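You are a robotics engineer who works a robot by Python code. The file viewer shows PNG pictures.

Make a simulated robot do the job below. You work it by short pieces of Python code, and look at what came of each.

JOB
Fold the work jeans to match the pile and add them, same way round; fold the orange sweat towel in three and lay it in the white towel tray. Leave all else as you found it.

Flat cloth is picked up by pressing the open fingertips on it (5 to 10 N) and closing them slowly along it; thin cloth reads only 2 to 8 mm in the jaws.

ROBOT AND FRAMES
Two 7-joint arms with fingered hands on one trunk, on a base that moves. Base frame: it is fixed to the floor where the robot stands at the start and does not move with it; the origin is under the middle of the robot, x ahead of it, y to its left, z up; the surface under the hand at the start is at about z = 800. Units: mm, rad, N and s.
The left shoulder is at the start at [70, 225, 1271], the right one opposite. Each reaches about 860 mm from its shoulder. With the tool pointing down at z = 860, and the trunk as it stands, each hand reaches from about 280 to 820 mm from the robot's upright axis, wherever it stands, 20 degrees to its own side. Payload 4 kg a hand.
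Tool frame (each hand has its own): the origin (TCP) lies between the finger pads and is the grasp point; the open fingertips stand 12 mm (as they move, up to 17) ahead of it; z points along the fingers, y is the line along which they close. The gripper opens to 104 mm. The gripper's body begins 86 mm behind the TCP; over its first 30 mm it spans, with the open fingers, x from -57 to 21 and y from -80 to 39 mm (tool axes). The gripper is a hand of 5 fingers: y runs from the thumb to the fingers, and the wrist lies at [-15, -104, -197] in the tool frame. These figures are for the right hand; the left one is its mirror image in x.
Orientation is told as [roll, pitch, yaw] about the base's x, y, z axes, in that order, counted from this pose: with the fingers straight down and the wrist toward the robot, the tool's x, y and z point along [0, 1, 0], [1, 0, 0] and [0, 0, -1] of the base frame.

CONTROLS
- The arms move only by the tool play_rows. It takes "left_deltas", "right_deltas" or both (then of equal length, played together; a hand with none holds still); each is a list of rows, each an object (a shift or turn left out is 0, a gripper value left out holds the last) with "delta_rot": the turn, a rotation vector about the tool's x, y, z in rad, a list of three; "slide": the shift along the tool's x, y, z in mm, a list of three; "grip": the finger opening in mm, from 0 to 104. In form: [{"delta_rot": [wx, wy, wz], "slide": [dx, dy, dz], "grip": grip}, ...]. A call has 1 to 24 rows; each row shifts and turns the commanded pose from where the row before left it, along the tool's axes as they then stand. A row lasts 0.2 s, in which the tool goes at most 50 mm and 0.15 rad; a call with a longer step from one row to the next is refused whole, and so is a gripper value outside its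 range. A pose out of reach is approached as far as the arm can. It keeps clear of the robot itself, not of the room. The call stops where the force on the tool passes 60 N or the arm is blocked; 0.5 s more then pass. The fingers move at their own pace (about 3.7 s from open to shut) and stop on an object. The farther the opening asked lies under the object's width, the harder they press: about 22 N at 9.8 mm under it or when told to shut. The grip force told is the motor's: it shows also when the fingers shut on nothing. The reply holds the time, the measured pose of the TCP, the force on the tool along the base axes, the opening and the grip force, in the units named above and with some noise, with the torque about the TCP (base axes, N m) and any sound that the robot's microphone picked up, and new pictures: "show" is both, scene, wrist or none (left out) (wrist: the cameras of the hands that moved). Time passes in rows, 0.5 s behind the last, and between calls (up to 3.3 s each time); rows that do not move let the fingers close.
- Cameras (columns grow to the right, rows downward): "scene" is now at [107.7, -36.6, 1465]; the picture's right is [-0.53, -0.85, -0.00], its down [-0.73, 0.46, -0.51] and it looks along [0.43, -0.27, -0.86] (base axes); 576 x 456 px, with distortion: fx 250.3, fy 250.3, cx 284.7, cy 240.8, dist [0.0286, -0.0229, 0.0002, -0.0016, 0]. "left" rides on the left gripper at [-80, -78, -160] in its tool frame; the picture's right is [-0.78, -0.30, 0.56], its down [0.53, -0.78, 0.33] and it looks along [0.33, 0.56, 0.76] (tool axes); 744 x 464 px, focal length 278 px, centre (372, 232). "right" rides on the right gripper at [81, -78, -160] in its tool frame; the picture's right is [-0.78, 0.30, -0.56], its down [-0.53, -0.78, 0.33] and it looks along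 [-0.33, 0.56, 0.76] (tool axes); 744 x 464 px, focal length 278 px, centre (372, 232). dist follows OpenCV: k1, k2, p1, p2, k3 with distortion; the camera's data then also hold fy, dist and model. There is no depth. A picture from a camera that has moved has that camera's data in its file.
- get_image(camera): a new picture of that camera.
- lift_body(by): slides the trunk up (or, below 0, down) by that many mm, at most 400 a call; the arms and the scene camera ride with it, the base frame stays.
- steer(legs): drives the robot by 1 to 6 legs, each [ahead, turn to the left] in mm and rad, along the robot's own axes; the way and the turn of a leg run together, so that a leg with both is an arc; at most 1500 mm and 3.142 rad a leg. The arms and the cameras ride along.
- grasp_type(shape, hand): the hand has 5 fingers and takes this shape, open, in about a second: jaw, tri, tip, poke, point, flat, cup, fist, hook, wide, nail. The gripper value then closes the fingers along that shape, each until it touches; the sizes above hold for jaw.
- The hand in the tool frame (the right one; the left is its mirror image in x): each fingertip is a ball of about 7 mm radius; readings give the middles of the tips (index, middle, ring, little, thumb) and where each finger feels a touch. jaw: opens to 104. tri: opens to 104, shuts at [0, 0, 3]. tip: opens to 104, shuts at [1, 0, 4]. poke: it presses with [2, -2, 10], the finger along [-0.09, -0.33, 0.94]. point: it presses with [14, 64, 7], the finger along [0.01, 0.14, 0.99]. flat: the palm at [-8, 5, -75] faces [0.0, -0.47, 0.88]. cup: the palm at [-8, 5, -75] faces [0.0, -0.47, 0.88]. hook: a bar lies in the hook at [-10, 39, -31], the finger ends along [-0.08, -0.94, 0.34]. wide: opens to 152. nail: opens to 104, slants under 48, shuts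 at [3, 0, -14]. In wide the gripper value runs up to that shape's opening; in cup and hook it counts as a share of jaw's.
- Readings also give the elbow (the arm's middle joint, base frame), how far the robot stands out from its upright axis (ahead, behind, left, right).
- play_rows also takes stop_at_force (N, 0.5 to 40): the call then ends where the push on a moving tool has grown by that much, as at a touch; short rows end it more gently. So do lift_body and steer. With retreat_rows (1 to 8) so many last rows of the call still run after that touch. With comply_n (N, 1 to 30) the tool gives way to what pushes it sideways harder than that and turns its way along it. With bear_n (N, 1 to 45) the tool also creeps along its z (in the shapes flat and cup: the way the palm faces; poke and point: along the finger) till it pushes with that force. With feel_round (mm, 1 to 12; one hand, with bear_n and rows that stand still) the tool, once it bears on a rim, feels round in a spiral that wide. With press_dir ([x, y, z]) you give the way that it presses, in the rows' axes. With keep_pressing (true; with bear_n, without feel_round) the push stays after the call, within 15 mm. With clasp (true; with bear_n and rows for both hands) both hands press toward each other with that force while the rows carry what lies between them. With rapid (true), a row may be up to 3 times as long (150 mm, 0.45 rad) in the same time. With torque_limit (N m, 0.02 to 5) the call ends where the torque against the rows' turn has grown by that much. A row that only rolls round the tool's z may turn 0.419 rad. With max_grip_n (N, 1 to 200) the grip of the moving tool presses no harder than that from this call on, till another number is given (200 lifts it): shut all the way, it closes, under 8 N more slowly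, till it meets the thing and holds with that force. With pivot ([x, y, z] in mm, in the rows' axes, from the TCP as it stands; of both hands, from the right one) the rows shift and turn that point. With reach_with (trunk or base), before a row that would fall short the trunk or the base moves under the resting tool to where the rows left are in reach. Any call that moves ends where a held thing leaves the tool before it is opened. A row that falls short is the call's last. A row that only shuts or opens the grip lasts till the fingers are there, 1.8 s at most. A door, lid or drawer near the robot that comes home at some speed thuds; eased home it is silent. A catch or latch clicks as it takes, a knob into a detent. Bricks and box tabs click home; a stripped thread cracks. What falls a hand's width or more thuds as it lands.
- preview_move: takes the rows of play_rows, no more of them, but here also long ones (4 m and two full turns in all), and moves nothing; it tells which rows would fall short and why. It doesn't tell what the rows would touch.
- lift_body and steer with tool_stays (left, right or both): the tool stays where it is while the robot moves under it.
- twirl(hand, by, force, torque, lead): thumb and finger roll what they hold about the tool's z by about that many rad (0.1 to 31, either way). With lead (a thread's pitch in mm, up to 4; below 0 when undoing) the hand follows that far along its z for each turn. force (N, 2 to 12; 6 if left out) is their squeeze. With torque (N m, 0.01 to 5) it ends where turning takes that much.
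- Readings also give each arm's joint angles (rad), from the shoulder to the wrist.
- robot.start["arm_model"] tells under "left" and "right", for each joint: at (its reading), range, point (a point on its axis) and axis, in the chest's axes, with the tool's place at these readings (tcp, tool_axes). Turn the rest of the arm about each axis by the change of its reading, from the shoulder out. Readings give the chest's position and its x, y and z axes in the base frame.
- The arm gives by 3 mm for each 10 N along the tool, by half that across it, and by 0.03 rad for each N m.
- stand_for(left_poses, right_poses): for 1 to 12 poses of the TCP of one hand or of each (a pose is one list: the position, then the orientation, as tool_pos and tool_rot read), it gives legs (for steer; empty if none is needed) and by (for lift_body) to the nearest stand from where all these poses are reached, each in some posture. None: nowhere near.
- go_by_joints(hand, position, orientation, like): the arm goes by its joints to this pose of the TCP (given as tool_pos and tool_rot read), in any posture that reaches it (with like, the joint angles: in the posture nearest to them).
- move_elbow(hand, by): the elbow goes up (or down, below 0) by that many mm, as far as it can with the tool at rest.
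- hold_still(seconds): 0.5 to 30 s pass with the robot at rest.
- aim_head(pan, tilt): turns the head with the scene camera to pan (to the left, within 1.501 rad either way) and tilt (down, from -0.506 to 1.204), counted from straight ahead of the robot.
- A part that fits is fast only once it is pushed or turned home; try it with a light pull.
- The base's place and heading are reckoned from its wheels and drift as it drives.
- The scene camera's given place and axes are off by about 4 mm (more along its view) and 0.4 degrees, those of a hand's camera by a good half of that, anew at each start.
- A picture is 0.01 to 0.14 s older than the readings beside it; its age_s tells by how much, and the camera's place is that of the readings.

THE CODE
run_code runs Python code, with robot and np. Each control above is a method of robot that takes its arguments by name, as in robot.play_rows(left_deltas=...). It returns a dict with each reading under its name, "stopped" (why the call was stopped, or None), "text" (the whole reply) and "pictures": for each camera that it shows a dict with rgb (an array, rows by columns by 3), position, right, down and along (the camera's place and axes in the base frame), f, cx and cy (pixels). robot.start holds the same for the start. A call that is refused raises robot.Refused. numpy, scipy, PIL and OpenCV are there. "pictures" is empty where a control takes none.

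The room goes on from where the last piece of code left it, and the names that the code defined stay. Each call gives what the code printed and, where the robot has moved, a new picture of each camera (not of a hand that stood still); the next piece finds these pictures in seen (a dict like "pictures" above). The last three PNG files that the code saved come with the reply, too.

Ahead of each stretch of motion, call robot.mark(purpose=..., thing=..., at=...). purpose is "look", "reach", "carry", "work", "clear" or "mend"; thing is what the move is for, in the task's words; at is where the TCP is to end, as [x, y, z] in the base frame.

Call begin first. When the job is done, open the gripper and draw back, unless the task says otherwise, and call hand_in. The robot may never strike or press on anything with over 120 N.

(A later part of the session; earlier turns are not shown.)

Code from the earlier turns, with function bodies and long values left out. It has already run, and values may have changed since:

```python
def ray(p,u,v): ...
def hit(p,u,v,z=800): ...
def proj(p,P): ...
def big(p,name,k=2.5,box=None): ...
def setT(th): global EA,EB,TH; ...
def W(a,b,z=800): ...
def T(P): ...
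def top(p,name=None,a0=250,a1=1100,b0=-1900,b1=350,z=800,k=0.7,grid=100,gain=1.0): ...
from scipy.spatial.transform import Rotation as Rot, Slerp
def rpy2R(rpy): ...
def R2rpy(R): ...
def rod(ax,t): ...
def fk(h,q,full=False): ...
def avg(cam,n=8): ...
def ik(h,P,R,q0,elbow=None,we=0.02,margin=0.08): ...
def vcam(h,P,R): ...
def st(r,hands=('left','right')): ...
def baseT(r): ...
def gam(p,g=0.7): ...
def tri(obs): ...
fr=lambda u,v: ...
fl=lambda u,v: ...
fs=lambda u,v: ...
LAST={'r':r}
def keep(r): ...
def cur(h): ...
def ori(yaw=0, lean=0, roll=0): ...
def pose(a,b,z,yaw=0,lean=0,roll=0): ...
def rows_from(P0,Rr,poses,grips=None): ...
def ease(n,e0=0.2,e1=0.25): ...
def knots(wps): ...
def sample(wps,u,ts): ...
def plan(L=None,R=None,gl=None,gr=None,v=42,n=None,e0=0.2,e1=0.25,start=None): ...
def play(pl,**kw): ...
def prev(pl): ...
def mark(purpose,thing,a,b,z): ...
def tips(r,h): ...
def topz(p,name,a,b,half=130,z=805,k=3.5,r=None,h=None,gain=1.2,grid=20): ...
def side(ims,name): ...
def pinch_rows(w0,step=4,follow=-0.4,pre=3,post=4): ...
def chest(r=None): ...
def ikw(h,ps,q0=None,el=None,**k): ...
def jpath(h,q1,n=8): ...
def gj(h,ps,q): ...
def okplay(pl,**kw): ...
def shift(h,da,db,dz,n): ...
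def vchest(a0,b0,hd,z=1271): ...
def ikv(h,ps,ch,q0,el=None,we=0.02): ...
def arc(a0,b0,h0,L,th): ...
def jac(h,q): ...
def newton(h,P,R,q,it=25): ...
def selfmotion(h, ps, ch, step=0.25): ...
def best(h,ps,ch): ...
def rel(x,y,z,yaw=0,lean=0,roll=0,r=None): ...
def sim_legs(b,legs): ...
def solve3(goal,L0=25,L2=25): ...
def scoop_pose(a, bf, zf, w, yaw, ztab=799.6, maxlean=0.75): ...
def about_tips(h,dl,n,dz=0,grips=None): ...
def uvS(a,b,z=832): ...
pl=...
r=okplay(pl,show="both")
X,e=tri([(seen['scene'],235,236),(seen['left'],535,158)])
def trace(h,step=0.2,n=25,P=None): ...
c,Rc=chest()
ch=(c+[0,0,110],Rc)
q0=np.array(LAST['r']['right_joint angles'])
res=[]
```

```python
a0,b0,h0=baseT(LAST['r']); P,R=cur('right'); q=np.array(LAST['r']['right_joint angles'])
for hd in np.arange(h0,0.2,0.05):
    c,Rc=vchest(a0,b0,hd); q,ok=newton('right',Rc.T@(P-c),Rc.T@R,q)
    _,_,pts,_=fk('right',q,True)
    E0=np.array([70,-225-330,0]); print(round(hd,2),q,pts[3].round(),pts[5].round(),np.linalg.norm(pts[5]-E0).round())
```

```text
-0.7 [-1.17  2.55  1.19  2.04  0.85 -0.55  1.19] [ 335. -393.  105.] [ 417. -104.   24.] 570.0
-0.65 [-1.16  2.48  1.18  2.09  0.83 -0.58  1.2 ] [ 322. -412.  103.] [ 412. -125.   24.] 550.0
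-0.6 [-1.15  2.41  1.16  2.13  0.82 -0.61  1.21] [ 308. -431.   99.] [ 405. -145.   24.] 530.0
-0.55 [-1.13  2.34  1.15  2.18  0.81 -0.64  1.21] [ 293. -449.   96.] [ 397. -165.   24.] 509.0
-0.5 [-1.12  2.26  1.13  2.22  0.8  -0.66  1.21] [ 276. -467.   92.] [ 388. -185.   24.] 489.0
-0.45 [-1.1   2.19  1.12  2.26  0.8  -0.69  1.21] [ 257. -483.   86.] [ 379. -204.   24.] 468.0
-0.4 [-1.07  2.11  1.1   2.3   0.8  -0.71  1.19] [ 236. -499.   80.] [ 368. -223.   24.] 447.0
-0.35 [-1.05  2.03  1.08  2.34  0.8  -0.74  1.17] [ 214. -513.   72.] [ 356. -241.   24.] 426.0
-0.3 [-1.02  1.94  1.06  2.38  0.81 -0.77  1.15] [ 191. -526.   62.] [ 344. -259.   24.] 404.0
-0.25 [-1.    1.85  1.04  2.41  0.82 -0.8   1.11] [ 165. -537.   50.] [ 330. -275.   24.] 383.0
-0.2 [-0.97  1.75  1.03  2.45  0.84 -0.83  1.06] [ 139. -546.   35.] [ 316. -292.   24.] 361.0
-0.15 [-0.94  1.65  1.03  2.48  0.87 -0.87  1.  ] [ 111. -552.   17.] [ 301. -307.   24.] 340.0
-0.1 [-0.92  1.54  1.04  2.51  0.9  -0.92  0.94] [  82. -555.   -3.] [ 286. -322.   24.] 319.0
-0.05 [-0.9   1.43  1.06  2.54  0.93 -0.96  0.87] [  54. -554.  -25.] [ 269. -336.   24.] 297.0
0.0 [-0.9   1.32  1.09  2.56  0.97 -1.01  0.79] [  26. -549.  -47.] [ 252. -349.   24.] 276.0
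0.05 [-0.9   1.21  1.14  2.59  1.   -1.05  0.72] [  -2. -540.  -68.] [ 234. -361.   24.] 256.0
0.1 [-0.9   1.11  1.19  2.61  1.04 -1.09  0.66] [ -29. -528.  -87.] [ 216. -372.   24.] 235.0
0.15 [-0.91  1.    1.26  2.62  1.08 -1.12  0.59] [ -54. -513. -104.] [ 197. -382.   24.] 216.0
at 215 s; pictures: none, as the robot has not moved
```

```python
mark("mend","the folded work jeans: free the right shoulder from its stop",595,-1394,1150)
r=keep(robot.lift_body(by=110,tool_stays="right")); st(r)
r=keep(robot.steer(legs=[[0,0.66]],tool_stays="right")); st(r); print(baseT(r)); print([l for l in r['text'].split('\n') if 'short' in l or 'reach' in l])
```

```text
t 215.6 stopped None base [-294.9, -1056.2, -1.129] chest z 1274.3
left T [  697.3 -1127.2   958.4] rot [-0.    0.11 -1.32] F [-1.0, -2.4, -1.3] w 78.5 gf 0.1 elb [ 556. -775. 1069.] q [ 0.02  0.9  -0.08  2.23  0.79 -1.42  0.37]
right T [  594.4 -1393.7  1149.8] rot [ 0.   -0.37 -0.31] F [-0.3, 0.5, -5.9] w 7.9 gf 21.6 elb [  183. -1602.  1379.] q [-1.17  2.56  1.18  2.05  0.82 -0.57  1.22]
t 220.8 stopped None base [-299.1, -1060.3, -0.601] chest z 1273.5
left T [ 646.7 -859.5  958.8] rot [-0.    0.11 -0.79] F [-0.6, -0.9, -0.6] w 78.5 gf 0.0 elb [ 348. -626. 1069.] q [ 0.02  0.9  -0.07  2.23  0.79 -1.42  0.37]
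right T [  596.2 -1390.3  1150. ] rot [ 0.   -0.38 -0.29] F [-0.1, -0.2, -4.7] w 7.9 gf 21.9 elb [  212. -1649.  1305.] q [-0.93  1.72  0.99  2.47  0.82 -0.84  1.07]
(np.float64(173.40107290053754), np.float64(-1087.9471347068948), -0.16799999999999998)
['cut short: leg 1']
at 221 s; pictures: scene, left
```

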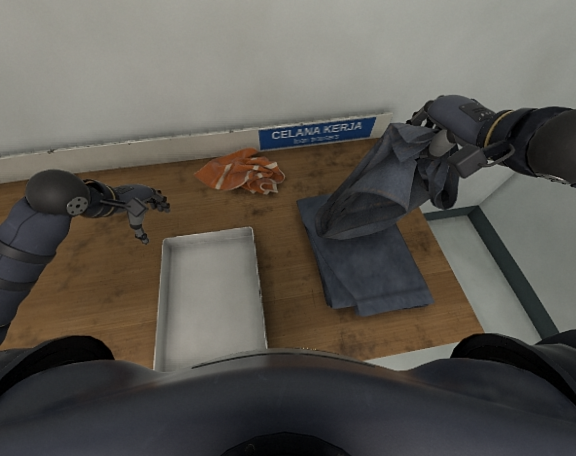

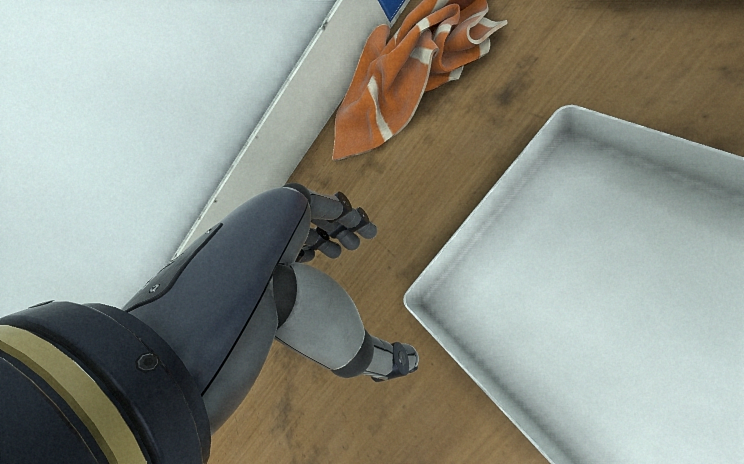

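```python
ch=chest(); q0=np.array(LAST['r']['right_joint angles']); res=[]
for tg in (pose(750,-1364,1185,0.03,0.35),pose(750,-1364,1185,0.03,0.55),pose(740,-1364,1200,0.03,0.45)):
    for m,q,el in selfmotion('right',tg,ch):
        if m<0.15 or q[1]>1.3: continue
        Ps=[];Zs=[]
        for t in np.linspace(0,1,11):
            p,Rt=fk('right',q0+(q-q0)*t); Ps.append(T(ch[0]+ch[1]@p)); Zs.append(ch[1]@Rt)
        Ps=np.array(Ps); Ln=np.linalg.norm(np.diff(Ps,axis=0),axis=1).sum(); ang=max(np.linalg.norm(Rot.from_matrix(Z@Zs[0].T).as_rotvec()) for Z in Zs)
        res.append((Ln+300*ang,Ln,ang,m,T(tg[0]),q,Ps,tg,el))
res.sort(key=lambda x:x[0])
for x in res[:8]: print(round(x[1]),round(x[2],2),round(x[3],2),x[4].round(),x[5],x[8].round(),x[6].min(0).round(),x[6].max(0).round())
print(res[0][6].round())
```

```text
293 0.42 0.45 [  740. -1364.  1200.] [ 1.75  0.99 -1.6   2.06  0.78 -1.    1.14] [  354. -1615.  1309.] [  596. -1484.  1147.] [  740. -1364.  1200.]
290 0.44 0.45 [  740. -1364.  1200.] [ 1.9   0.98 -1.77  2.06  0.78 -0.94  1.21] [  350. -1613.  1334.] [  596. -1478.  1146.] [  740. -1357.  1200.]
294 0.44 0.43 [  750. -1364.  1185.] [ 1.78  1.   -1.74  2.08  0.55 -0.91  1.32] [  351. -1616.  1310.] [  596. -1481.  1141.] [  750. -1364.  1185.]
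299 0.42 0.43 [  750. -1364.  1185.] [ 1.63  1.01 -1.56  2.08  0.56 -0.95  1.23] [  353. -1617.  1285.] [  596. -1489.  1142.] [  750. -1364.  1185.]
302 0.42 0.45 [  740. -1364.  1200.] [ 1.61  0.99 -1.42  2.06  0.77 -1.06  1.07] [  358. -1615.  1283.] [  596. -1493.  1148.] [  740. -1364.  1200.]
309 0.41 0.43 [  750. -1364.  1185.] [ 1.48  1.   -1.38  2.08  0.56 -1.    1.15] [  355. -1616.  1260.] [  596. -1497.  1142.] [  750. -1364.  1185.]
296 0.46 0.43 [  750. -1364.  1185.] [ 1.92  0.98 -1.91  2.08  0.53 -0.87  1.42] [  350. -1612.  1336.] [  596. -1476.  1139.] [  750. -1353.  1185.]
297 0.46 0.45 [  740. -1364.  1200.] [ 2.05  0.96 -1.95  2.06  0.78 -0.88  1.29] [  346. -1608.  1360.] [  596. -1471.  1145.] [  740. -1344.  1200.]
[[  596. -1390.  1150.]
 [  602. -1435.  1155.]
 [  606. -1467.  1156.]
 [  613. -1483.  1153.]
 [  626. -1484.  1149.]
 [  644. -1471.  1147.]
 [  666. -1447.  1149.]
 [  688. -1417.  1156.]
 [  708. -1388.  1167.]
 [  725. -1368.  1181.]
 [  740. -1364.  1200.]]
at 221 s; pictures: none, as the robot has not moved
```

```python
import inspect
print(LAST['r']['text'][:1500])
p=avg('scene',3); big(p,'s.png',2,None) if False else None
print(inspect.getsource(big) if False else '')
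from PIL import Image
Image.fromarray(p['rgb'].astype(np.uint8)).resize((1152,912),Image.LANCZOS).save('s.png')
pl_=avg('left',3); Image.fromarray(pl_['rgb'].astype(np.uint8)).resize((1116,696),Image.LANCZOS).save('l.png')
pr_=avg('right',3); Image.fromarray(pr_['rgb'].astype(np.uint8)).resize((1116,696),Image.LANCZOS).save('r.png')
```

```text
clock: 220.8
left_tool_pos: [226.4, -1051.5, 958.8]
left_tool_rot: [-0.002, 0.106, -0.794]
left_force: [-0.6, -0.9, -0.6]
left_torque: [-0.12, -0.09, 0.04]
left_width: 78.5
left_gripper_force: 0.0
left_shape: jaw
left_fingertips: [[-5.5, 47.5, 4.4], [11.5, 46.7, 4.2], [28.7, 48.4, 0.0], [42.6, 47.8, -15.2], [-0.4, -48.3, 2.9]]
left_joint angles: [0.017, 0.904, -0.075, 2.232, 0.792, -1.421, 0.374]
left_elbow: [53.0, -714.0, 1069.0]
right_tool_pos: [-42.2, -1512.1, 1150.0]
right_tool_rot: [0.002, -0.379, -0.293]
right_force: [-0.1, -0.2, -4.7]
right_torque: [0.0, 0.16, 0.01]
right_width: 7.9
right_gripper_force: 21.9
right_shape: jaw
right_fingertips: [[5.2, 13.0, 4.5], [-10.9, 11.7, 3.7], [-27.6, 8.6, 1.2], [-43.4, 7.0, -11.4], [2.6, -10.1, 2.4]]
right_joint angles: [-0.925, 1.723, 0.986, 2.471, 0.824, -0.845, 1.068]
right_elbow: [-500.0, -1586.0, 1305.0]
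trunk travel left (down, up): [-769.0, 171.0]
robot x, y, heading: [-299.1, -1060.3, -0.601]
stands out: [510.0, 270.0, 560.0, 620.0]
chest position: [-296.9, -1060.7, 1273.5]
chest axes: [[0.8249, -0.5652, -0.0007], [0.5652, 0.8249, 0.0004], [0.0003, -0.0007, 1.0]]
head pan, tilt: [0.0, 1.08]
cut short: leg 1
at 221 s; pictures: s.png, l.png, r.png
```

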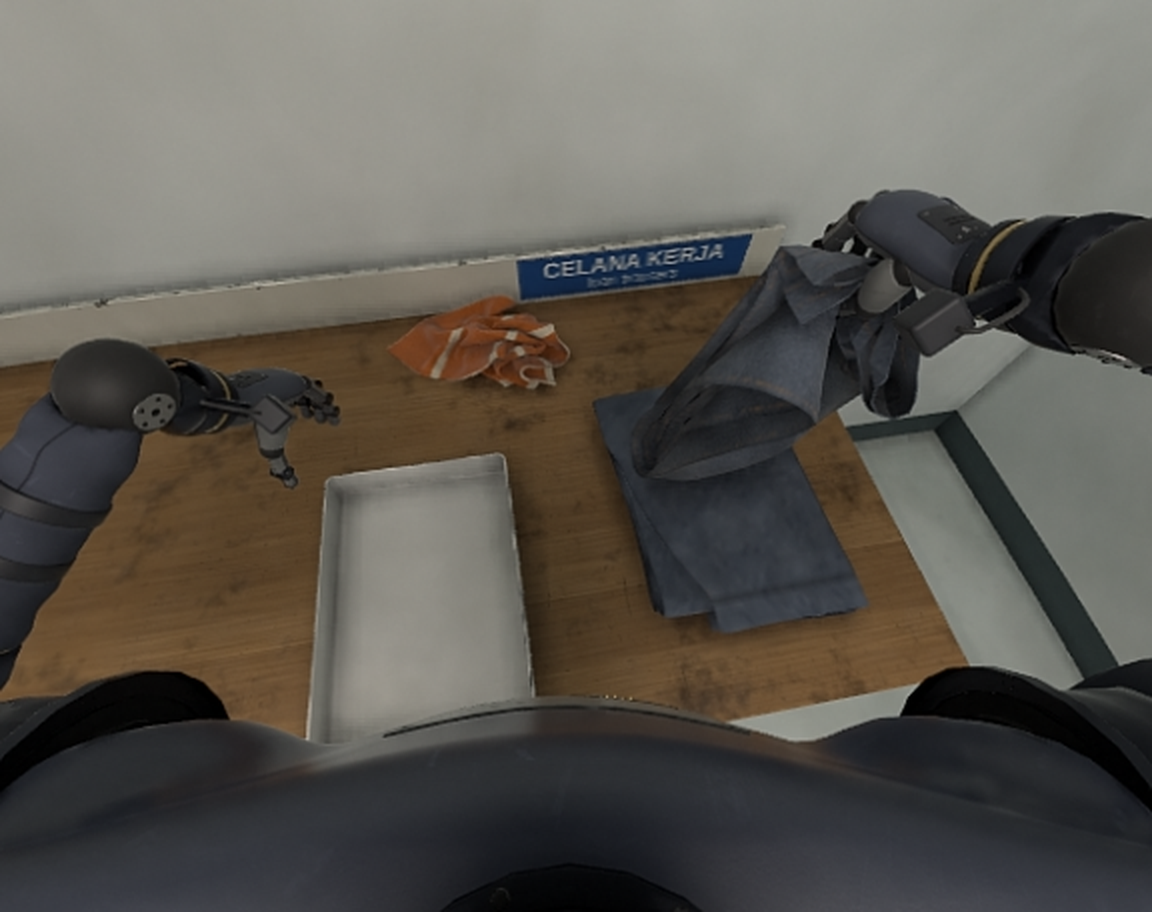

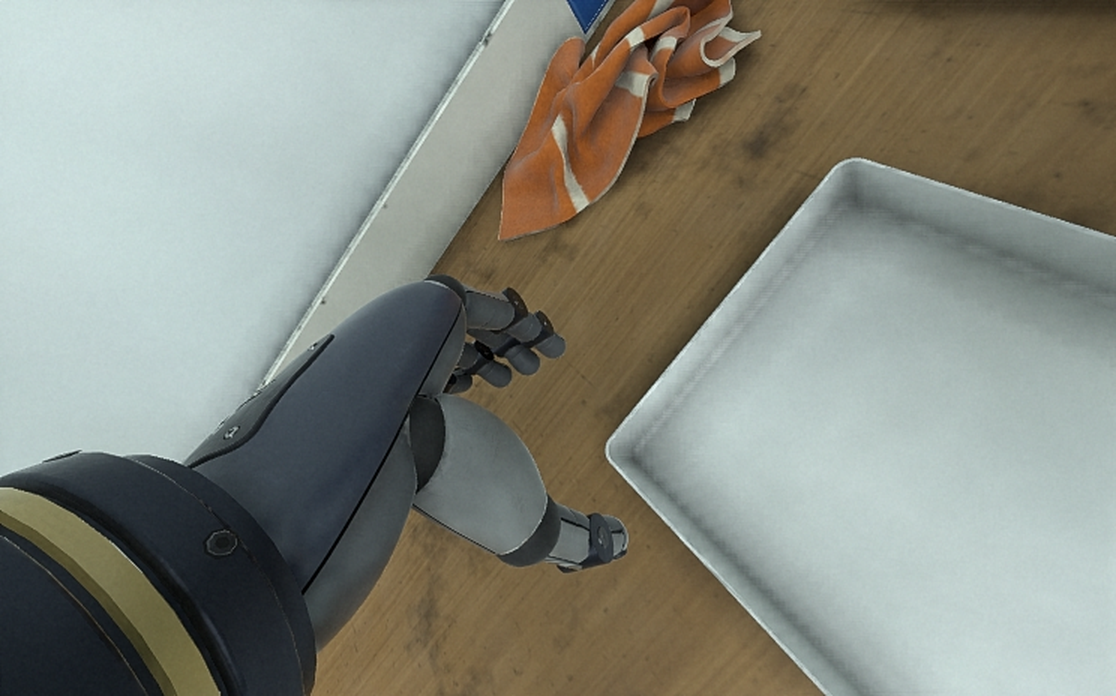

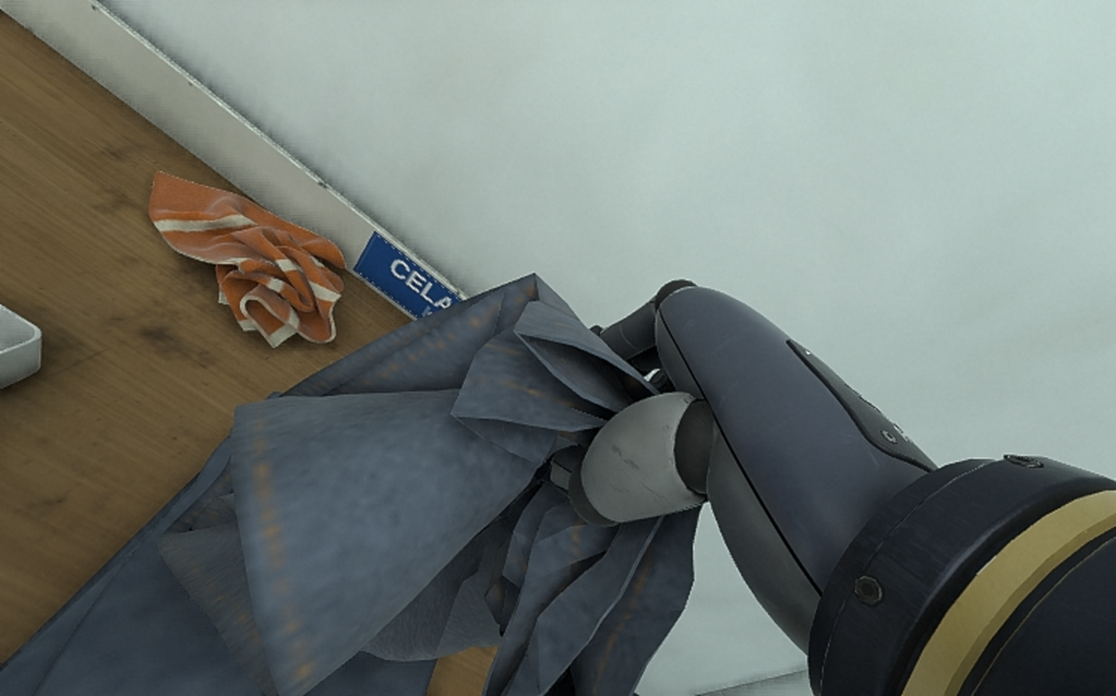

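```python
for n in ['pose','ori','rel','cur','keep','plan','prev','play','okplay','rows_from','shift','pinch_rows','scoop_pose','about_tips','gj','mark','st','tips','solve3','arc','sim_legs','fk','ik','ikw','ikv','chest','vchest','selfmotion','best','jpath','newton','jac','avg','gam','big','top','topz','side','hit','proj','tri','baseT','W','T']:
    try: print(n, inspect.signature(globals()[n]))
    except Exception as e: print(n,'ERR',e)
print(type(res), len(res)); print(res[0])
print(cur('right'))
```

```text
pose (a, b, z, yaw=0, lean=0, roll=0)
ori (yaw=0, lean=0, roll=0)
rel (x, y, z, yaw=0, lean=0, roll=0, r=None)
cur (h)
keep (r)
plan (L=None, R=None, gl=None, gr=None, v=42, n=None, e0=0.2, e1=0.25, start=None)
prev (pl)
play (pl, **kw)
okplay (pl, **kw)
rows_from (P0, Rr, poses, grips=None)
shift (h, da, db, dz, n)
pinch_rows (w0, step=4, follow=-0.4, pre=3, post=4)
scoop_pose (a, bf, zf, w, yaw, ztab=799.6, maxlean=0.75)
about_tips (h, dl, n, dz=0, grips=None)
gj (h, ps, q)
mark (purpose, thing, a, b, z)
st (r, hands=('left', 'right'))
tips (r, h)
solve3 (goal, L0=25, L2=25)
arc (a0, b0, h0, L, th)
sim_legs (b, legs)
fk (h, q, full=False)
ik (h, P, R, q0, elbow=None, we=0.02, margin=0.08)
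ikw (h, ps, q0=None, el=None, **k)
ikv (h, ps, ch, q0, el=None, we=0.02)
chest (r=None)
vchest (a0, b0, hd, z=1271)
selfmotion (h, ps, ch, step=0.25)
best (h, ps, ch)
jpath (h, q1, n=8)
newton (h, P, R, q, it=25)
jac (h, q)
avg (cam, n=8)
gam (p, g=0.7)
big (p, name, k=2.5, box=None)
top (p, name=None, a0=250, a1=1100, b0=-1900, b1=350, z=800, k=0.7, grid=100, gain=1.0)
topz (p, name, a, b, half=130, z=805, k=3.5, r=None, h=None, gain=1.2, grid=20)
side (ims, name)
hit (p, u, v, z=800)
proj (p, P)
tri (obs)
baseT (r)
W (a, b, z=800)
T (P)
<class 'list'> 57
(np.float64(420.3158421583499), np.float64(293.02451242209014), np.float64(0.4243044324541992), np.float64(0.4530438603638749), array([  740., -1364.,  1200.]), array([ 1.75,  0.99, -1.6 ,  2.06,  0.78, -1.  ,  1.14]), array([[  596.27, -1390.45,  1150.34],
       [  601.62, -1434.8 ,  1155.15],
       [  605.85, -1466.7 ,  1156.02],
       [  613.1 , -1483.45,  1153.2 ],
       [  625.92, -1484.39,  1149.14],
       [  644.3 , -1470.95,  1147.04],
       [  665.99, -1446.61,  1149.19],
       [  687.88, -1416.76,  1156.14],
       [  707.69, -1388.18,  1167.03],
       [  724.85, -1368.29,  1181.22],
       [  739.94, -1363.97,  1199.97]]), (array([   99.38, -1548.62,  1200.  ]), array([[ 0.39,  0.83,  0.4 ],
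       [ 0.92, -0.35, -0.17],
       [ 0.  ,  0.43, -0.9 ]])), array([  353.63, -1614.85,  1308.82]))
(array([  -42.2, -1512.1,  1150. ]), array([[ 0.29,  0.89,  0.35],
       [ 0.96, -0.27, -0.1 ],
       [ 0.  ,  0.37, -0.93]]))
at 221 s; pictures: none, as the robot has not moved
```

```python
r=LAST['r']
q0=np.array(r['right_joint angles']); print(q0)
ch=chest(); print(ch)
am=robot.start['arm_model']['right']
print({k:(v if k!='joints' else None) for k,v in am.items()} if isinstance(am,dict) else am)
```

```text
[-0.93  1.72  0.99  2.47  0.82 -0.84  1.07]
(array([ -296.9, -1060.7,  1273.5]), array([[ 0.82,  0.57,  0.  ],
       [-0.57,  0.82, -0.  ],
       [-0.  ,  0.  ,  1.  ]]))
{'at': [0.56182, 1.94081, -1.11753, 2.1211, 1.15035, -0.37088, 0.6175], 'range': [[-1.15192, 2.96706], [-0.40143, 2.56563], [-2.56563, 2.56563], [0.03491, 2.51327], [-2.86234, 2.86234], [-2.00713, 2.00713], [-3.00197, 3.00197]], 'point': [[69.9, -154.7, 0.1], [69.9, -224.7, 0.1], [50.8, -317.0, 30.4], [22.6, -538.9, 91.7], [107.0, -537.3, 35.8], [275.1, -493.0, -83.5], [308.2, -493.0, -127.4]], 'axis': [[0.0, -1.0, 0.0002], [-0.8462, -0.0001, -0.5329], [-0.1927, -0.9322, 0.3062], [0.5432, 0.1586, 0.8245], [0.7974, 0.2102, -0.5657], [0.4618, -0.816, 0.3477], [0.6023, 0.0007, -0.7983]], 'slides': [False, False, False, False, False, False, False], 'tcp': [379.6, -477.8, -280.6], 'tool_axes': [[0.0005, 1.0, 0.0012], [1.0, -0.0005, 0.0006], [0.0006, 0.0012, -1.0]]}
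at 221 s; pictures: none, as the robot has not moved
```

```python
def jp(h,qa,qb,n=10):
    return np.array([T(fk(h,qa+(qb-qa)*s)[0]) for s in np.linspace(0,1,n+1)])
out=[]
rng=np.array(am['range'])
for (a,z,lean) in [(745,1110,0.45),(745,1130,0.45),(745,1130,0.3),(745,1110,0.3),(745,1130,0.6)]:
    tg=pose(a,-1364,z,0.03,lean)
    sols=selfmotion('right',tg,chest(),0.12)
    for s in sols:
        q=np.array(s[0] if isinstance(s,(tuple,list)) and hasattr(s[0],'__len__') else (s[1] if isinstance(s,(tuple,list)) else s))
        if q.shape!=(7,): print(s); break
        if q[1]>1.35: continue
        P=jp('right',q0,q)
        Lp=np.linalg.norm(np.diff(P,axis=0),axis=1).sum()
        m=np.minimum(q-rng[:,0],rng[:,1]-q).min()
        out.append((round(Lp),a,z,lean,round(P[:,2].min()),round(P[:,1].min()),round(m,2),q.round(2)))
out.sort(key=lambda x:x[0])
for o in out[:25]: print(o)
```

```text
(291, 745, 1130, 0.6, -162, -77, np.float64(0.4), array([ 1.68,  1.01, -1.84,  2.12,  0.24, -0.88,  1.54]))
(292, 745, 1130, 0.6, -162, -78, np.float64(0.4), array([ 1.62,  1.02, -1.76,  2.12,  0.25, -0.89,  1.49]))
(292, 745, 1130, 0.6, -163, -76, np.float64(0.4), array([ 1.75,  1.  , -1.92,  2.12,  0.22, -0.87,  1.59]))
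(294, 745, 1130, 0.6, -162, -80, np.float64(0.4), array([ 1.55,  1.02, -1.67,  2.12,  0.26, -0.9 ,  1.44]))
(295, 745, 1130, 0.45, -163, -78, np.float64(0.45), array([ 1.71,  0.98, -1.77,  2.06,  0.55, -0.9 ,  1.32]))
(295, 745, 1130, 0.6, -163, -74, np.float64(0.4), array([ 1.82,  0.98, -2.  ,  2.12,  0.21, -0.87,  1.64]))
(296, 745, 1130, 0.45, -163, -81, np.float64(0.45), array([ 1.64,  0.99, -1.69,  2.06,  0.55, -0.92,  1.28]))
(296, 745, 1130, 0.45, -163, -76, np.float64(0.45), array([ 1.77,  0.97, -1.85,  2.06,  0.54, -0.88,  1.37]))
(297, 745, 1130, 0.6, -161, -81, np.float64(0.4), array([ 1.47,  1.03, -1.59,  2.12,  0.27, -0.91,  1.39]))
(299, 745, 1130, 0.45, -164, -74, np.float64(0.45), array([ 1.84,  0.96, -1.94,  2.06,  0.53, -0.86,  1.42]))
(300, 745, 1110, 0.45, -177, -80, np.float64(0.46), array([ 1.64,  0.98, -1.76,  2.05,  0.48, -0.89,  1.35]))
(300, 745, 1110, 0.45, -177, -78, np.float64(0.46), array([ 1.71,  0.97, -1.84,  2.05,  0.47, -0.88,  1.39]))
(300, 745, 1130, 0.45, -163, -83, np.float64(0.45), array([ 1.57,  0.99, -1.6 ,  2.06,  0.55, -0.94,  1.23]))
(300, 745, 1130, 0.6, -164, -72, np.float64(0.4), array([ 1.88,  0.96, -2.08,  2.12,  0.19, -0.86,  1.7 ]))
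(301, 745, 1130, 0.6, -161, -83, np.float64(0.4), array([ 1.4 ,  1.03, -1.51,  2.12,  0.28, -0.92,  1.35]))
(302, 745, 1110, 0.45, -177, -82, np.float64(0.46), array([ 1.57,  0.99, -1.67,  2.05,  0.49, -0.91,  1.3 ]))
(302, 745, 1110, 0.45, -177, -76, np.float64(0.46), array([ 1.78,  0.96, -1.92,  2.05,  0.46, -0.86,  1.44]))
(304, 745, 1130, 0.45, -163, -85, np.float64(0.45), array([ 1.5 ,  0.99, -1.52,  2.06,  0.56, -0.97,  1.19]))
(304, 745, 1130, 0.45, -164, -71, np.float64(0.45), array([ 1.91,  0.94, -2.02,  2.06,  0.52, -0.84,  1.47]))
(305, 745, 1110, 0.45, -177, -84, np.float64(0.46), array([ 1.5 ,  0.99, -1.59,  2.05,  0.49, -0.93,  1.26]))
(306, 745, 1130, 0.6, -161, -84, np.float64(0.4), array([ 1.33,  1.02, -1.42,  2.12,  0.29, -0.93,  1.3 ]))
(307, 745, 1110, 0.45, -178, -73, np.float64(0.46), array([ 1.84,  0.94, -2.  ,  2.05,  0.45, -0.84,  1.5 ]))
(309, 745, 1130, 0.3, -168, -82, np.float64(0.54), array([ 1.75,  0.93, -1.75,  1.98,  0.82, -0.94,  1.15]))
(309, 745, 1130, 0.6, -165, -70, np.float64(0.4), array([ 1.95,  0.94, -2.16,  2.12,  0.18, -0.85,  1.76]))
(310, 745, 1110, 0.45, -177, -86, np.float64(0.46), array([ 1.43,  0.99, -1.51,  2.05,  0.5 , -0.95,  1.21]))
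at 221 s; pictures: none, as the robot has not moved
```

```python
mark('carry','work jeans',745,-1364,1200)
r=keep(robot.lift_body(by=70)); st(r)
r=gj('right',pose(745,-1364,1200,0.03,0.45),[1.71,0.98,-1.77,2.06,0.55,-0.9,1.32])
r=LAST['r']; st(r); print(r['right_joint angles'], T(np.array(r['right_elbow'])), r['chest position'], r['stopped'])
```

```text
t 222.8 stopped None base [-299.1, -1060.3, -0.601] chest z 1343.8
left T [ 646.3 -859.6 1028.1] rot [-0.    0.11 -0.79] F [-0.9, -1.1, -1.7] w 78.5 gf 0.2 elb [ 347. -626. 1138.] q [ 0.01  0.9  -0.07  2.23  0.79 -1.42  0.37]
right T [  596.1 -1390.8  1219.9] rot [ 0.   -0.38 -0.29] F [-0.5, 0.5, -4.9] w 7.9 gf 21.9 elb [  211. -1650.  1374.] q [-0.94  1.72  0.99  2.47  0.82 -0.84  1.06]
Traceback (most recent call last):
  File "code82", line 4, in <module>
    r=gj('right',pose(745,-1364,1200,0.03,0.45),[1.71,0.98,-1.77,2.06,0.55,-0.9,1.32])
  File "code26", line 3, in gj
    r=keep(robot.go_by_joints(hand=h,position=ps[0].tolist(),orientation=R2rpy(ps[1]).tolist(),like=np.asarray(q).tolist())); st(r,[h]); return r
           ~~~~~~~~~~~~~~~~~~^^^^^^^^^^^^^^^^^^^^^^^^^^^^^^^^^^^^^^^^^^^^^^^^^^^^^^^^^^^^^^^^^^^^^^^^^^^^^^^^^^^^^^^^^^^^^^
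Refused: it found no way there; nothing moved
at 223 s; pictures: scene, right, left
```

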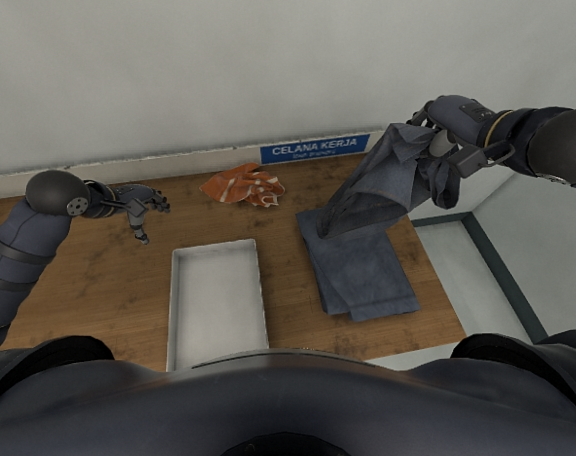

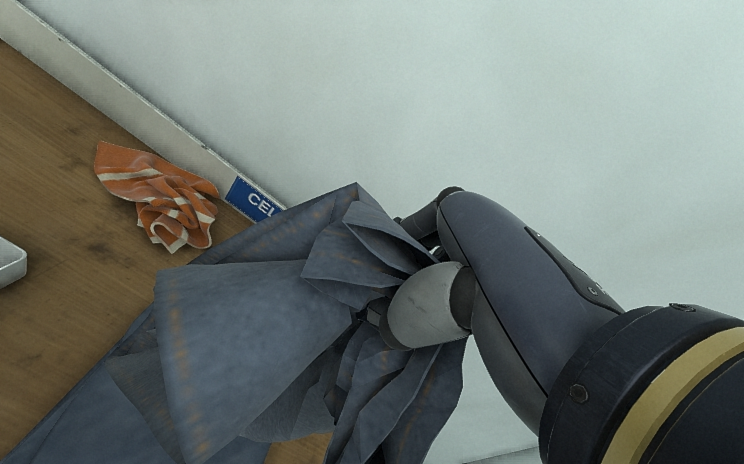

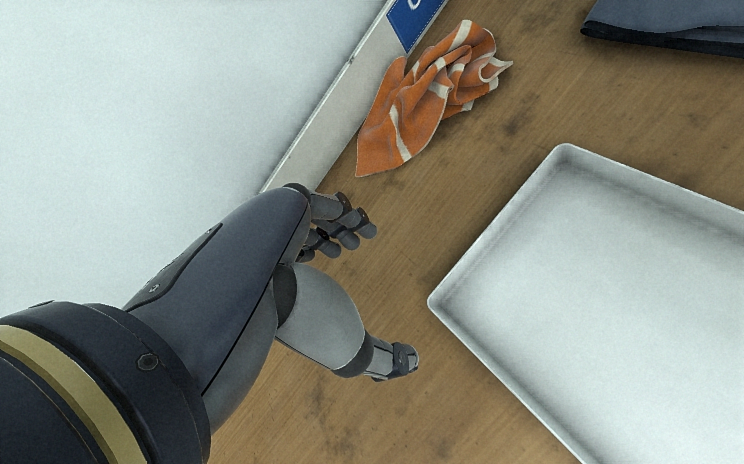

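```python
r=LAST['r']; q0=np.array(r['right_joint angles'])
ps=cur('right')
def follow_self(h,ps,q,sgn,n=60,ds=0.06):
    ch=chest(); out=[]
    P=ch[1].T@(ps[0]-ch[0]) if False else None
    prevn=None
    P0,R0=fk(h,q)[:2]
    for i in range(n):
        J=jac(h,q); J=J[0] if isinstance(J,tuple) else J
        nv=np.linalg.svd(J)[2][-1]
        if prevn is None: nv=nv*sgn*np.sign(nv[0])
        elif nv@prevn<0: nv=-nv
        prevn=nv; q=q+ds*nv*2
        o=newton(h,P0,R0,q); q=np.array(o[0] if isinstance(o,tuple) else o)
        out.append(q.copy())
    return out
for sgn in (1,-1):
    o=follow_self('right',ps,q0.copy(),sgn,40)
    for q in o[::3]:
        f=fk('right',q,True)
        print(sgn,q.round(2), np.round(f[2],0) if len(f)>2 and np.ndim(f[2])==1 else '')
```

```text
Traceback (most recent call last):
  File "code83", line 19, in <module>
    o=follow_self('right',ps,q0.copy(),sgn,40)
  File "code83", line 11, in follow_self
    nv=np.linalg.svd(J)[2][-1]
       ~~~~~~~~~~~~~^^^
numpy.linalg.LinAlgError: 1-dimensional array given. Array must be at least two-dimensional
at 223 s; pictures: none, as the robot has not moved
```

```python
j=jac('right',q0); print([np.shape(x) for x in j])
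f=fk('right',q0,True); print([np.shape(x) for x in f]); print(f)
o=newton('right',f[0],f[1],q0); print(o)
```

```text
[(3,), (3, 3), (7, 3), (6, 7)]
[(3,), (3, 3), (7, 3), (7, 3)]
(array([ 465.36, -228.78, -123.22]), array([[-0.3 ,  0.89,  0.35],
       [ 0.95,  0.28,  0.11],
       [-0.  ,  0.37, -0.93]]), array([[  69.9 , -154.7 ,    0.1 ],
       [  69.89, -224.7 ,    0.11],
       [  81.79, -322.59,    8.95],
       [ 129.37, -548.55,   30.67],
       [ 198.11, -474.23,   29.07],
       [ 308.06, -294.49,   21.47],
       [ 352.83, -280.3 ,   -7.11]]), array([[ 0.  , -1.  ,  0.  ],
       [-0.59,  0.  ,  0.8 ],
       [ 0.12, -0.99,  0.09],
       [-0.07,  0.08,  0.99],
       [ 0.52,  0.85, -0.04],
       [ 0.58, -0.32,  0.75],
       [ 0.81,  0.26, -0.52]]))
(array([-0.94,  1.72,  0.99,  2.47,  0.82, -0.84,  1.06]), True)
at 223 s; pictures: none, as the robot has not moved
```

```python
def follow_self(h,q,sgn,n=60,ds=0.12):
    out=[]; prevn=None
    P0,R0=fk(h,q)[:2]
    for i in range(n):
        J=jac(h,q)[3]
        nv=np.linalg.svd(J)[2][-1]
        if prevn is None: nv=nv*sgn*np.sign(nv[0])
        elif nv@prevn<0: nv=-nv
        prevn=nv; q=q+ds*nv
        q=np.array(newton(h,P0,R0,q)[0])
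        out.append(q.copy())
    return out
for sgn in (1,-1):
    o=follow_self('right',q0.copy(),sgn,54)
    for q in o[::3]:
        f=fk('right',q,True)
        print(sgn,q.round(2), f[2][3].round(0))
```

```text
1 [-0.85  1.73  0.91  2.47  0.82 -0.83  1.08] [ 129. -548.   36.]
1 [-0.62  1.77  0.65  2.47  0.79 -0.79  1.14] [ 128. -546.   55.]
1 [-0.41  1.86  0.41  2.47  0.74 -0.72  1.25] [ 127. -539.   85.]
1 [-0.29  1.99  0.23  2.47  0.63 -0.62  1.44] [ 128. -524.  129.]
1 [-0.23  2.14  0.12  2.47  0.47 -0.54  1.68] [ 131. -502.  170.]
1 [-0.22  2.27  0.04  2.47  0.28 -0.49  1.94] [ 135. -477.  204.]
1 [-0.21  2.39 -0.01  2.47  0.08 -0.46  2.21] [ 140. -451.  231.]
1 [-0.22  2.5  -0.06  2.47 -0.13 -0.47  2.47] [ 146. -423.  253.]
1 [-0.23  2.62 -0.1   2.47 -0.33 -0.5   2.74] [ 154. -391.  273.]
1 [-0.25  2.75 -0.15  2.47 -0.52 -0.56  3.  ] [ 164. -352.  291.]
1 [-0.28  2.92 -0.22  2.47 -0.68 -0.66  3.25] [ 177. -303.  303.]
1 [-0.33  3.1  -0.29  2.47 -0.8  -0.79  3.48] [ 194. -243.  306.]
1 [-0.4   3.31 -0.39  2.47 -0.87 -0.96  3.68] [ 214. -178.  294.]
1 [-0.5   3.51 -0.52  2.47 -0.89 -1.14  3.85] [ 235. -116.  265.]
1 [-0.64  3.69 -0.67  2.47 -0.88 -1.32  4.  ] [254. -64. 223.]
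1 [-0.81  3.83 -0.86  2.47 -0.85 -1.48  4.14] [270. -26. 174.]
1 [-1.    3.93 -1.07  2.47 -0.8  -1.62  4.27] [281.  -2. 124.]
1 [-1.21  3.99 -1.29  2.47 -0.74 -1.73  4.39] [289.  11.  76.]
-1 [-1.02  1.71  1.08  2.47  0.83 -0.86  1.05] [ 130. -549.   26.]
-1 [-1.26  1.7   1.34  2.47  0.84 -0.88  1.02] [ 130. -549.   15.]
-1 [-1.51  1.7   1.6   2.47  0.85 -0.91  0.99] [ 131. -550.    5.]
-1 [-1.76  1.7   1.86  2.47  0.86 -0.93  0.96] [ 132. -549.   -6.]
-1 [-2.    1.72  2.12  2.47  0.86 -0.96  0.93] [ 134. -549.  -18.]
-1 [-2.24  1.75  2.38  2.47  0.87 -1.    0.89] [ 136. -547.  -33.]
-1 [-2.47  1.81  2.63  2.47  0.88 -1.07  0.83] [ 139. -543.  -58.]
-1 [-2.65  1.94  2.86  2.47  0.89 -1.18  0.72] [ 147. -530. -101.]
-1 [-2.73  2.15  3.03  2.47  0.87 -1.35  0.58] [ 161. -500. -159.]
-1 [-2.75  2.38  3.15  2.47  0.83 -1.54  0.42] [ 179. -453. -213.]
-1 [-2.74  2.61  3.24  2.47  0.75 -1.71  0.24] [ 200. -393. -253.]
-1 [-2.7   2.84  3.33  2.47  0.65 -1.87  0.06] [ 222. -328. -275.]
-1 [-2.65  3.05  3.41  2.47  0.52 -1.99 -0.15] [ 242. -261. -280.]
-1 [-2.59  3.24  3.5   2.47  0.36 -2.08 -0.36] [ 259. -199. -270.]
-1 [-2.51  3.42  3.6   2.47  0.19 -2.14 -0.59] [ 273. -144. -248.]
-1 [-2.42  3.57  3.71  2.47  0.01 -2.16 -0.82] [ 284.  -96. -217.]
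-1 [-2.3   3.71  3.84  2.47 -0.16 -2.15 -1.04] [ 292.  -57. -178.]
-1 [-2.15  3.83  4.    2.47 -0.31 -2.11 -1.24] [ 297.  -26. -134.]
at 223 s; pictures: none, as the robot has not moved
```

```python
ways=[pose(745,-1364,1170,0.05,0.4),pose(745,-1364,1110,0.03,0.4),pose(700,-1366,1070,0.03,0.42),pose(630,-1368,1010,0.03,0.45),pose(560,-1370,930,0.02,0.5),pose(512,-1371,868,0.02,0.5)]
for k in (1,2,6):
    pl=plan(R=ways[:k],v=48,e0=0.05,e1=0.05)
    print(k,len(pl['right_deltas']) if 'right_deltas' in pl else pl.keys())
    o=prev(pl)
    print(o if isinstance(o,str) else (o['text'] if isinstance(o,dict) else o))
```

```text
1 4
4 rows: every row is in reach
right fingertips at the last pose, as now bent (base frame): [[118.0, -1551.0, 1172.0], [112.0, -1565.0, 1171.0], [101.0, -1579.0, 1173.0], [89.0, -1591.0, 1184.0], [97.0, -1545.0, 1165.0]]
None
2 7
7 rows: every row is in reach
right fingertips at the last pose, as now bent (base frame): [[118.0, -1551.0, 1112.0], [111.0, -1566.0, 1111.0], [100.0, -1579.0, 1113.0], [89.0, -1591.0, 1124.0], [97.0, -1545.0, 1105.0]]
None
6 17
17 rows: right hand would fall short: row 11, 12, 13, 14, 15, 16, 17 (row 11: joint 1, 2 at its end (1 is at the shoulder); short by 24.0 mm and 0.017 rad; another posture of the arm reaches the last pose; with reach_with the robot looks for a place from which the rows are in reach)
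right fingertips at the last pose, as now bent (base frame): [[-96.0, -1460.0, 871.0], [-104.0, -1474.0, 871.0], [-115.0, -1488.0, 871.0], [-127.0, -1499.0, 882.0], [-117.0, -1454.0, 862.0]]
None
at 224 s; pictures: scene
```

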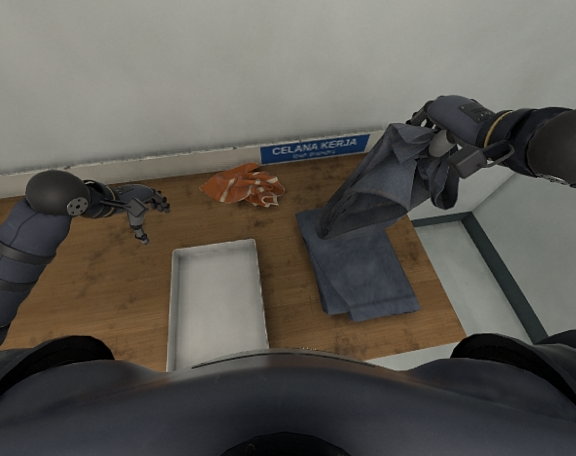

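```python
from scipy.spatial.transform import Rotation as Rot
ch=chest()
def fkT(h,q):
    P,R=fk(h,q)[:2]
    return T(ch[0]+ch[1].T@P) if np.linalg.norm(T(ch[0]+ch[1].T@fk(h,q0)[0])-T(cur(h)[0]))<15 else T(ch[0]+ch[1]@P), R
print(fkT('right',q0)[0])
out=[]
for (a,b,z) in [(600,-1400,1220),(640,-1420,1210),(680,-1400,1200),(745,-1364,1200),(745,-1364,1170),(620,-1460,1210),(700,-1450,1200)]:
  for lean in (0.38,):
    tg=pose(a,b,z,0.05,lean)
    for s in selfmotion('right',tg,ch,0.2):
        q=np.array(s[0] if isinstance(s,(tuple,list)) and hasattr(s[0],'__len__') else (s[1] if isinstance(s,(tuple,list)) else s))
        if q[1]>1.45: continue
        if np.minimum(q-rng[:,0],rng[:,1]-q).min()<0.03: continue
        if abs(q[4]-q0[4])>1.5 or q[5]>0: continue
        F=[fkT('right',q0+(q-q0)*s_) for s_ in np.linspace(0,1,11)]
        P=np.array([f[0] for f in F]); ang=max(np.linalg.norm(Rot.from_matrix(f[1]@F[0][1].T).as_rotvec()) for f in F)
        Lp=np.linalg.norm(np.diff(P,axis=0),axis=1).sum()+np.linalg.norm(P[-1]-[745,-1364,1180])
        out.append((round(Lp),(a,b,z),round(P[:,2].min()),round(P[:,1].min()),round(ang,2),q.round(2)))
out.sort(key=lambda x:x[0])
for o in out[:60]: print(o)
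```

```text
[  596.17 -1390.69  1220.14]
(250, (640, -1420, 1210), 1207, -1456, np.float64(0.22), array([ 1.81,  1.36, -1.79,  2.33,  0.77, -0.87,  1.07]))
(251, (640, -1420, 1210), 1207, -1458, np.float64(0.21), array([ 1.68,  1.37, -1.65,  2.33,  0.77, -0.89,  1.05]))
(251, (640, -1420, 1210), 1206, -1454, np.float64(0.22), array([ 1.95,  1.35, -1.94,  2.33,  0.76, -0.85,  1.1 ]))
(252, (600, -1400, 1220), 1216, -1441, np.float64(0.19), array([ 1.94,  1.42, -1.87,  2.48,  0.77, -0.96,  1.13]))
(253, (600, -1400, 1220), 1217, -1442, np.float64(0.19), array([ 1.8 ,  1.42, -1.72,  2.48,  0.78, -0.97,  1.11]))
(253, (640, -1420, 1210), 1207, -1459, np.float64(0.21), array([ 1.55,  1.37, -1.5 ,  2.33,  0.78, -0.91,  1.02]))
(254, (600, -1400, 1220), 1217, -1443, np.float64(0.18), array([ 1.67,  1.42, -1.58,  2.48,  0.78, -0.99,  1.09]))
(254, (600, -1400, 1220), 1216, -1439, np.float64(0.19), array([ 2.07,  1.41, -2.01,  2.48,  0.77, -0.94,  1.15]))
(255, (600, -1400, 1220), 1217, -1443, np.float64(0.18), array([ 1.53,  1.42, -1.43,  2.48,  0.79, -1.  ,  1.08]))
(255, (640, -1420, 1210), 1206, -1451, np.float64(0.23), array([ 2.08,  1.34, -2.08,  2.33,  0.75, -0.83,  1.14]))
(256, (600, -1400, 1220), 1217, -1444, np.float64(0.18), array([ 1.39,  1.42, -1.29,  2.48,  0.79, -1.02,  1.06]))
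(256, (640, -1420, 1210), 1207, -1462, np.float64(0.21), array([ 1.41,  1.36, -1.36,  2.33,  0.78, -0.93,  1.  ]))
(258, (600, -1400, 1220), 1217, -1444, np.float64(0.18), array([ 1.26,  1.41, -1.15,  2.48,  0.79, -1.03,  1.04]))
(258, (600, -1400, 1220), 1216, -1437, np.float64(0.2), array([ 2.21,  1.4 , -2.15,  2.48,  0.76, -0.92,  1.18]))
(259, (640, -1420, 1210), 1208, -1464, np.float64(0.21), array([ 1.28,  1.35, -1.21,  2.33,  0.79, -0.95,  0.97]))
(260, (600, -1400, 1220), 1217, -1446, np.float64(0.18), array([ 1.12,  1.4 , -1.  ,  2.48,  0.8 , -1.05,  1.02]))
(263, (600, -1400, 1220), 1217, -1447, np.float64(0.19), array([ 0.99,  1.38, -0.86,  2.48,  0.8 , -1.08,  0.99]))
(263, (640, -1420, 1210), 1208, -1466, np.float64(0.21), array([ 1.15,  1.34, -1.07,  2.33,  0.79, -0.98,  0.94]))
(263, (640, -1420, 1210), 1205, -1447, np.float64(0.24), array([ 2.21,  1.32, -2.22,  2.33,  0.73, -0.8 ,  1.18]))
(264, (600, -1400, 1220), 1215, -1436, np.float64(0.21), array([ 2.34,  1.38, -2.3 ,  2.48,  0.75, -0.9 ,  1.21]))
(265, (680, -1400, 1200), 1194, -1467, np.float64(0.3), array([ 1.67,  1.21, -1.68,  2.22,  0.7 , -0.9 ,  1.13]))
(265, (680, -1400, 1200), 1193, -1463, np.float64(0.31), array([ 1.8 ,  1.2 , -1.83,  2.22,  0.69, -0.87,  1.18]))
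(267, (620, -1460, 1210), 1210, -1472, np.float64(0.15), array([ 0.43,  1.42, -0.32,  2.32,  0.91, -0.91,  0.75]))
(268, (600, -1400, 1220), 1217, -1449, np.float64(0.19), array([ 0.86,  1.35, -0.72,  2.48,  0.81, -1.1 ,  0.96]))
(268, (640, -1420, 1210), 1208, -1469, np.float64(0.21), array([ 1.02,  1.32, -0.92,  2.33,  0.8 , -1.01,  0.91]))
(269, (680, -1400, 1200), 1194, -1471, np.float64(0.29), array([ 1.54,  1.21, -1.54,  2.22,  0.71, -0.93,  1.08]))
(269, (680, -1400, 1200), 1193, -1459, np.float64(0.32), array([ 1.92,  1.19, -1.97,  2.22,  0.68, -0.84,  1.23]))
(275, (600, -1400, 1220), 1217, -1453, np.float64(0.2), array([ 0.73,  1.32, -0.57,  2.48,  0.81, -1.14,  0.92]))
(275, (640, -1420, 1210), 1208, -1472, np.float64(0.22), array([ 0.89,  1.29, -0.78,  2.33,  0.8 , -1.04,  0.87]))
(275, (680, -1400, 1200), 1194, -1475, np.float64(0.29), array([ 1.42,  1.21, -1.39,  2.22,  0.72, -0.96,  1.04]))
(276, (640, -1420, 1210), 1204, -1445, np.float64(0.26), array([ 2.33,  1.29, -2.37,  2.33,  0.72, -0.77,  1.23]))
(277, (600, -1400, 1220), 1215, -1434, np.float64(0.22), array([ 2.47,  1.35, -2.44,  2.48,  0.74, -0.87,  1.24]))
(278, (680, -1400, 1200), 1192, -1456, np.float64(0.34), array([ 2.04,  1.16, -2.11,  2.22,  0.66, -0.8 ,  1.29]))
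(278, (620, -1460, 1210), 1210, -1478, np.float64(0.16), array([ 0.34,  1.35, -0.2 ,  2.32,  0.91, -0.97,  0.7 ]))
(281, (680, -1400, 1200), 1194, -1478, np.float64(0.28), array([ 1.29,  1.2 , -1.25,  2.22,  0.72, -1.  ,  1.  ]))
(283, (640, -1420, 1210), 1207, -1476, np.float64(0.23), array([ 0.77,  1.25, -0.64,  2.33,  0.8 , -1.08,  0.82]))
(285, (600, -1400, 1220), 1216, -1458, np.float64(0.21), array([ 0.62,  1.26, -0.44,  2.48,  0.81, -1.19,  0.87]))
(290, (680, -1400, 1200), 1194, -1482, np.float64(0.29), array([ 1.17,  1.18, -1.11,  2.22,  0.72, -1.03,  0.95]))
(294, (680, -1400, 1200), 1191, -1452, np.float64(0.36), array([ 2.16,  1.13, -2.25,  2.22,  0.64, -0.77,  1.36]))
(294, (700, -1450, 1200), 1193, -1484, np.float64(0.27), array([ 1.63,  1.27, -1.64,  2.08,  0.82, -0.77,  0.94]))
(294, (700, -1450, 1200), 1192, -1480, np.float64(0.27), array([ 1.76,  1.26, -1.78,  2.08,  0.81, -0.74,  0.98]))
(296, (640, -1420, 1210), 1206, -1482, np.float64(0.24), array([ 0.67,  1.19, -0.5 ,  2.33,  0.8 , -1.13,  0.77]))
(296, (640, -1420, 1210), 1203, -1441, np.float64(0.28), array([ 2.45,  1.25, -2.5 ,  2.33,  0.69, -0.73,  1.29]))
(296, (620, -1460, 1210), 1210, -1486, np.float64(0.19), array([ 0.28,  1.25, -0.09,  2.32,  0.92, -1.05,  0.62]))
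(296, (700, -1450, 1200), 1191, -1475, np.float64(0.28), array([ 1.88,  1.25, -1.93,  2.08,  0.8 , -0.71,  1.02]))
(298, (700, -1450, 1200), 1193, -1489, np.float64(0.26), array([ 1.5 ,  1.27, -1.49,  2.08,  0.83, -0.8 ,  0.9 ]))
(299, (680, -1400, 1200), 1193, -1488, np.float64(0.29), array([ 1.05,  1.15, -0.96,  2.22,  0.72, -1.07,  0.9 ]))
(302, (600, -1400, 1220), 1215, -1465, np.float64(0.23), array([ 0.53,  1.18, -0.32,  2.48,  0.81, -1.26,  0.81]))
(302, (700, -1450, 1200), 1189, -1470, np.float64(0.3), array([ 2.  ,  1.23, -2.07,  2.08,  0.79, -0.68,  1.07]))
(303, (700, -1450, 1200), 1194, -1493, np.float64(0.26), array([ 1.38,  1.26, -1.34,  2.08,  0.83, -0.83,  0.86]))
(309, (700, -1450, 1200), 1195, -1497, np.float64(0.26), array([ 1.25,  1.25, -1.2 ,  2.08,  0.83, -0.87,  0.82]))
(311, (680, -1400, 1200), 1192, -1494, np.float64(0.3), array([ 0.93,  1.11, -0.82,  2.22,  0.72, -1.11,  0.84]))
(313, (640, -1420, 1210), 1205, -1490, np.float64(0.26), array([ 0.58,  1.12, -0.38,  2.33,  0.8 , -1.2 ,  0.7 ]))
(313, (700, -1450, 1200), 1187, -1464, np.float64(0.31), array([ 2.12,  1.2 , -2.21,  2.08,  0.77, -0.64,  1.13]))
(315, (745, -1364, 1170), 1159, -1486, np.float64(0.44), array([ 1.62,  0.97, -1.73,  2.02,  0.59, -0.88,  1.24]))
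(316, (745, -1364, 1170), 1158, -1482, np.float64(0.46), array([ 1.73,  0.95, -1.86,  2.02,  0.58, -0.84,  1.32]))
(316, (700, -1450, 1200), 1195, -1502, np.float64(0.26), array([ 1.13,  1.23, -1.05,  2.08,  0.84, -0.9 ,  0.78]))
(318, (680, -1400, 1200), 1190, -1448, np.float64(0.39), array([ 2.26,  1.09, -2.38,  2.22,  0.61, -0.73,  1.44]))
(318, (745, -1364, 1200), 1179, -1484, np.float64(0.44), array([ 1.71,  0.97, -1.74,  2.02,  0.69, -0.9 ,  1.2 ]))
(320, (745, -1364, 1170), 1159, -1493, np.float64(0.43), array([ 1.5 ,  0.97, -1.59,  2.02,  0.6 , -0.92,  1.17]))
at 224 s; pictures: none, as the robot has not moved
```

```python
mark('carry','work jeans',680,-1400,1200)
for (p_,q) in [((680,-1400,1200),[1.05,1.15,-0.96,2.22,0.72,-1.07,0.9]),((640,-1420,1210),[0.77,1.25,-0.64,2.33,0.8,-1.08,0.82]),((620,-1460,1210),[0.34,1.35,-0.2,2.32,0.91,-0.97,0.7])]:
    try:
        mark('carry','work jeans',*p_)
        r=gj('right',pose(*p_,0.05,0.38),q); print('done',p_); break
    except robot.Refused as e: print(p_,e)
```

```text
(680, -1400, 1200) it found no way there; nothing moved
t 228.2 stopped None base [-299.1, -1060.3, -0.601] chest z 1343.1
right T [  640.4 -1420.5  1209.3] rot [ 0.01 -0.38 -0.39] F [0.5, 0.2, -5.2] w 7.9 gf 22.2 elb [  246. -1640.  1270.] q [ 0.76  1.24 -0.62  2.32  0.81 -1.09  0.82]
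done (640, -1420, 1210)
at 228 s; pictures: scene, right
```

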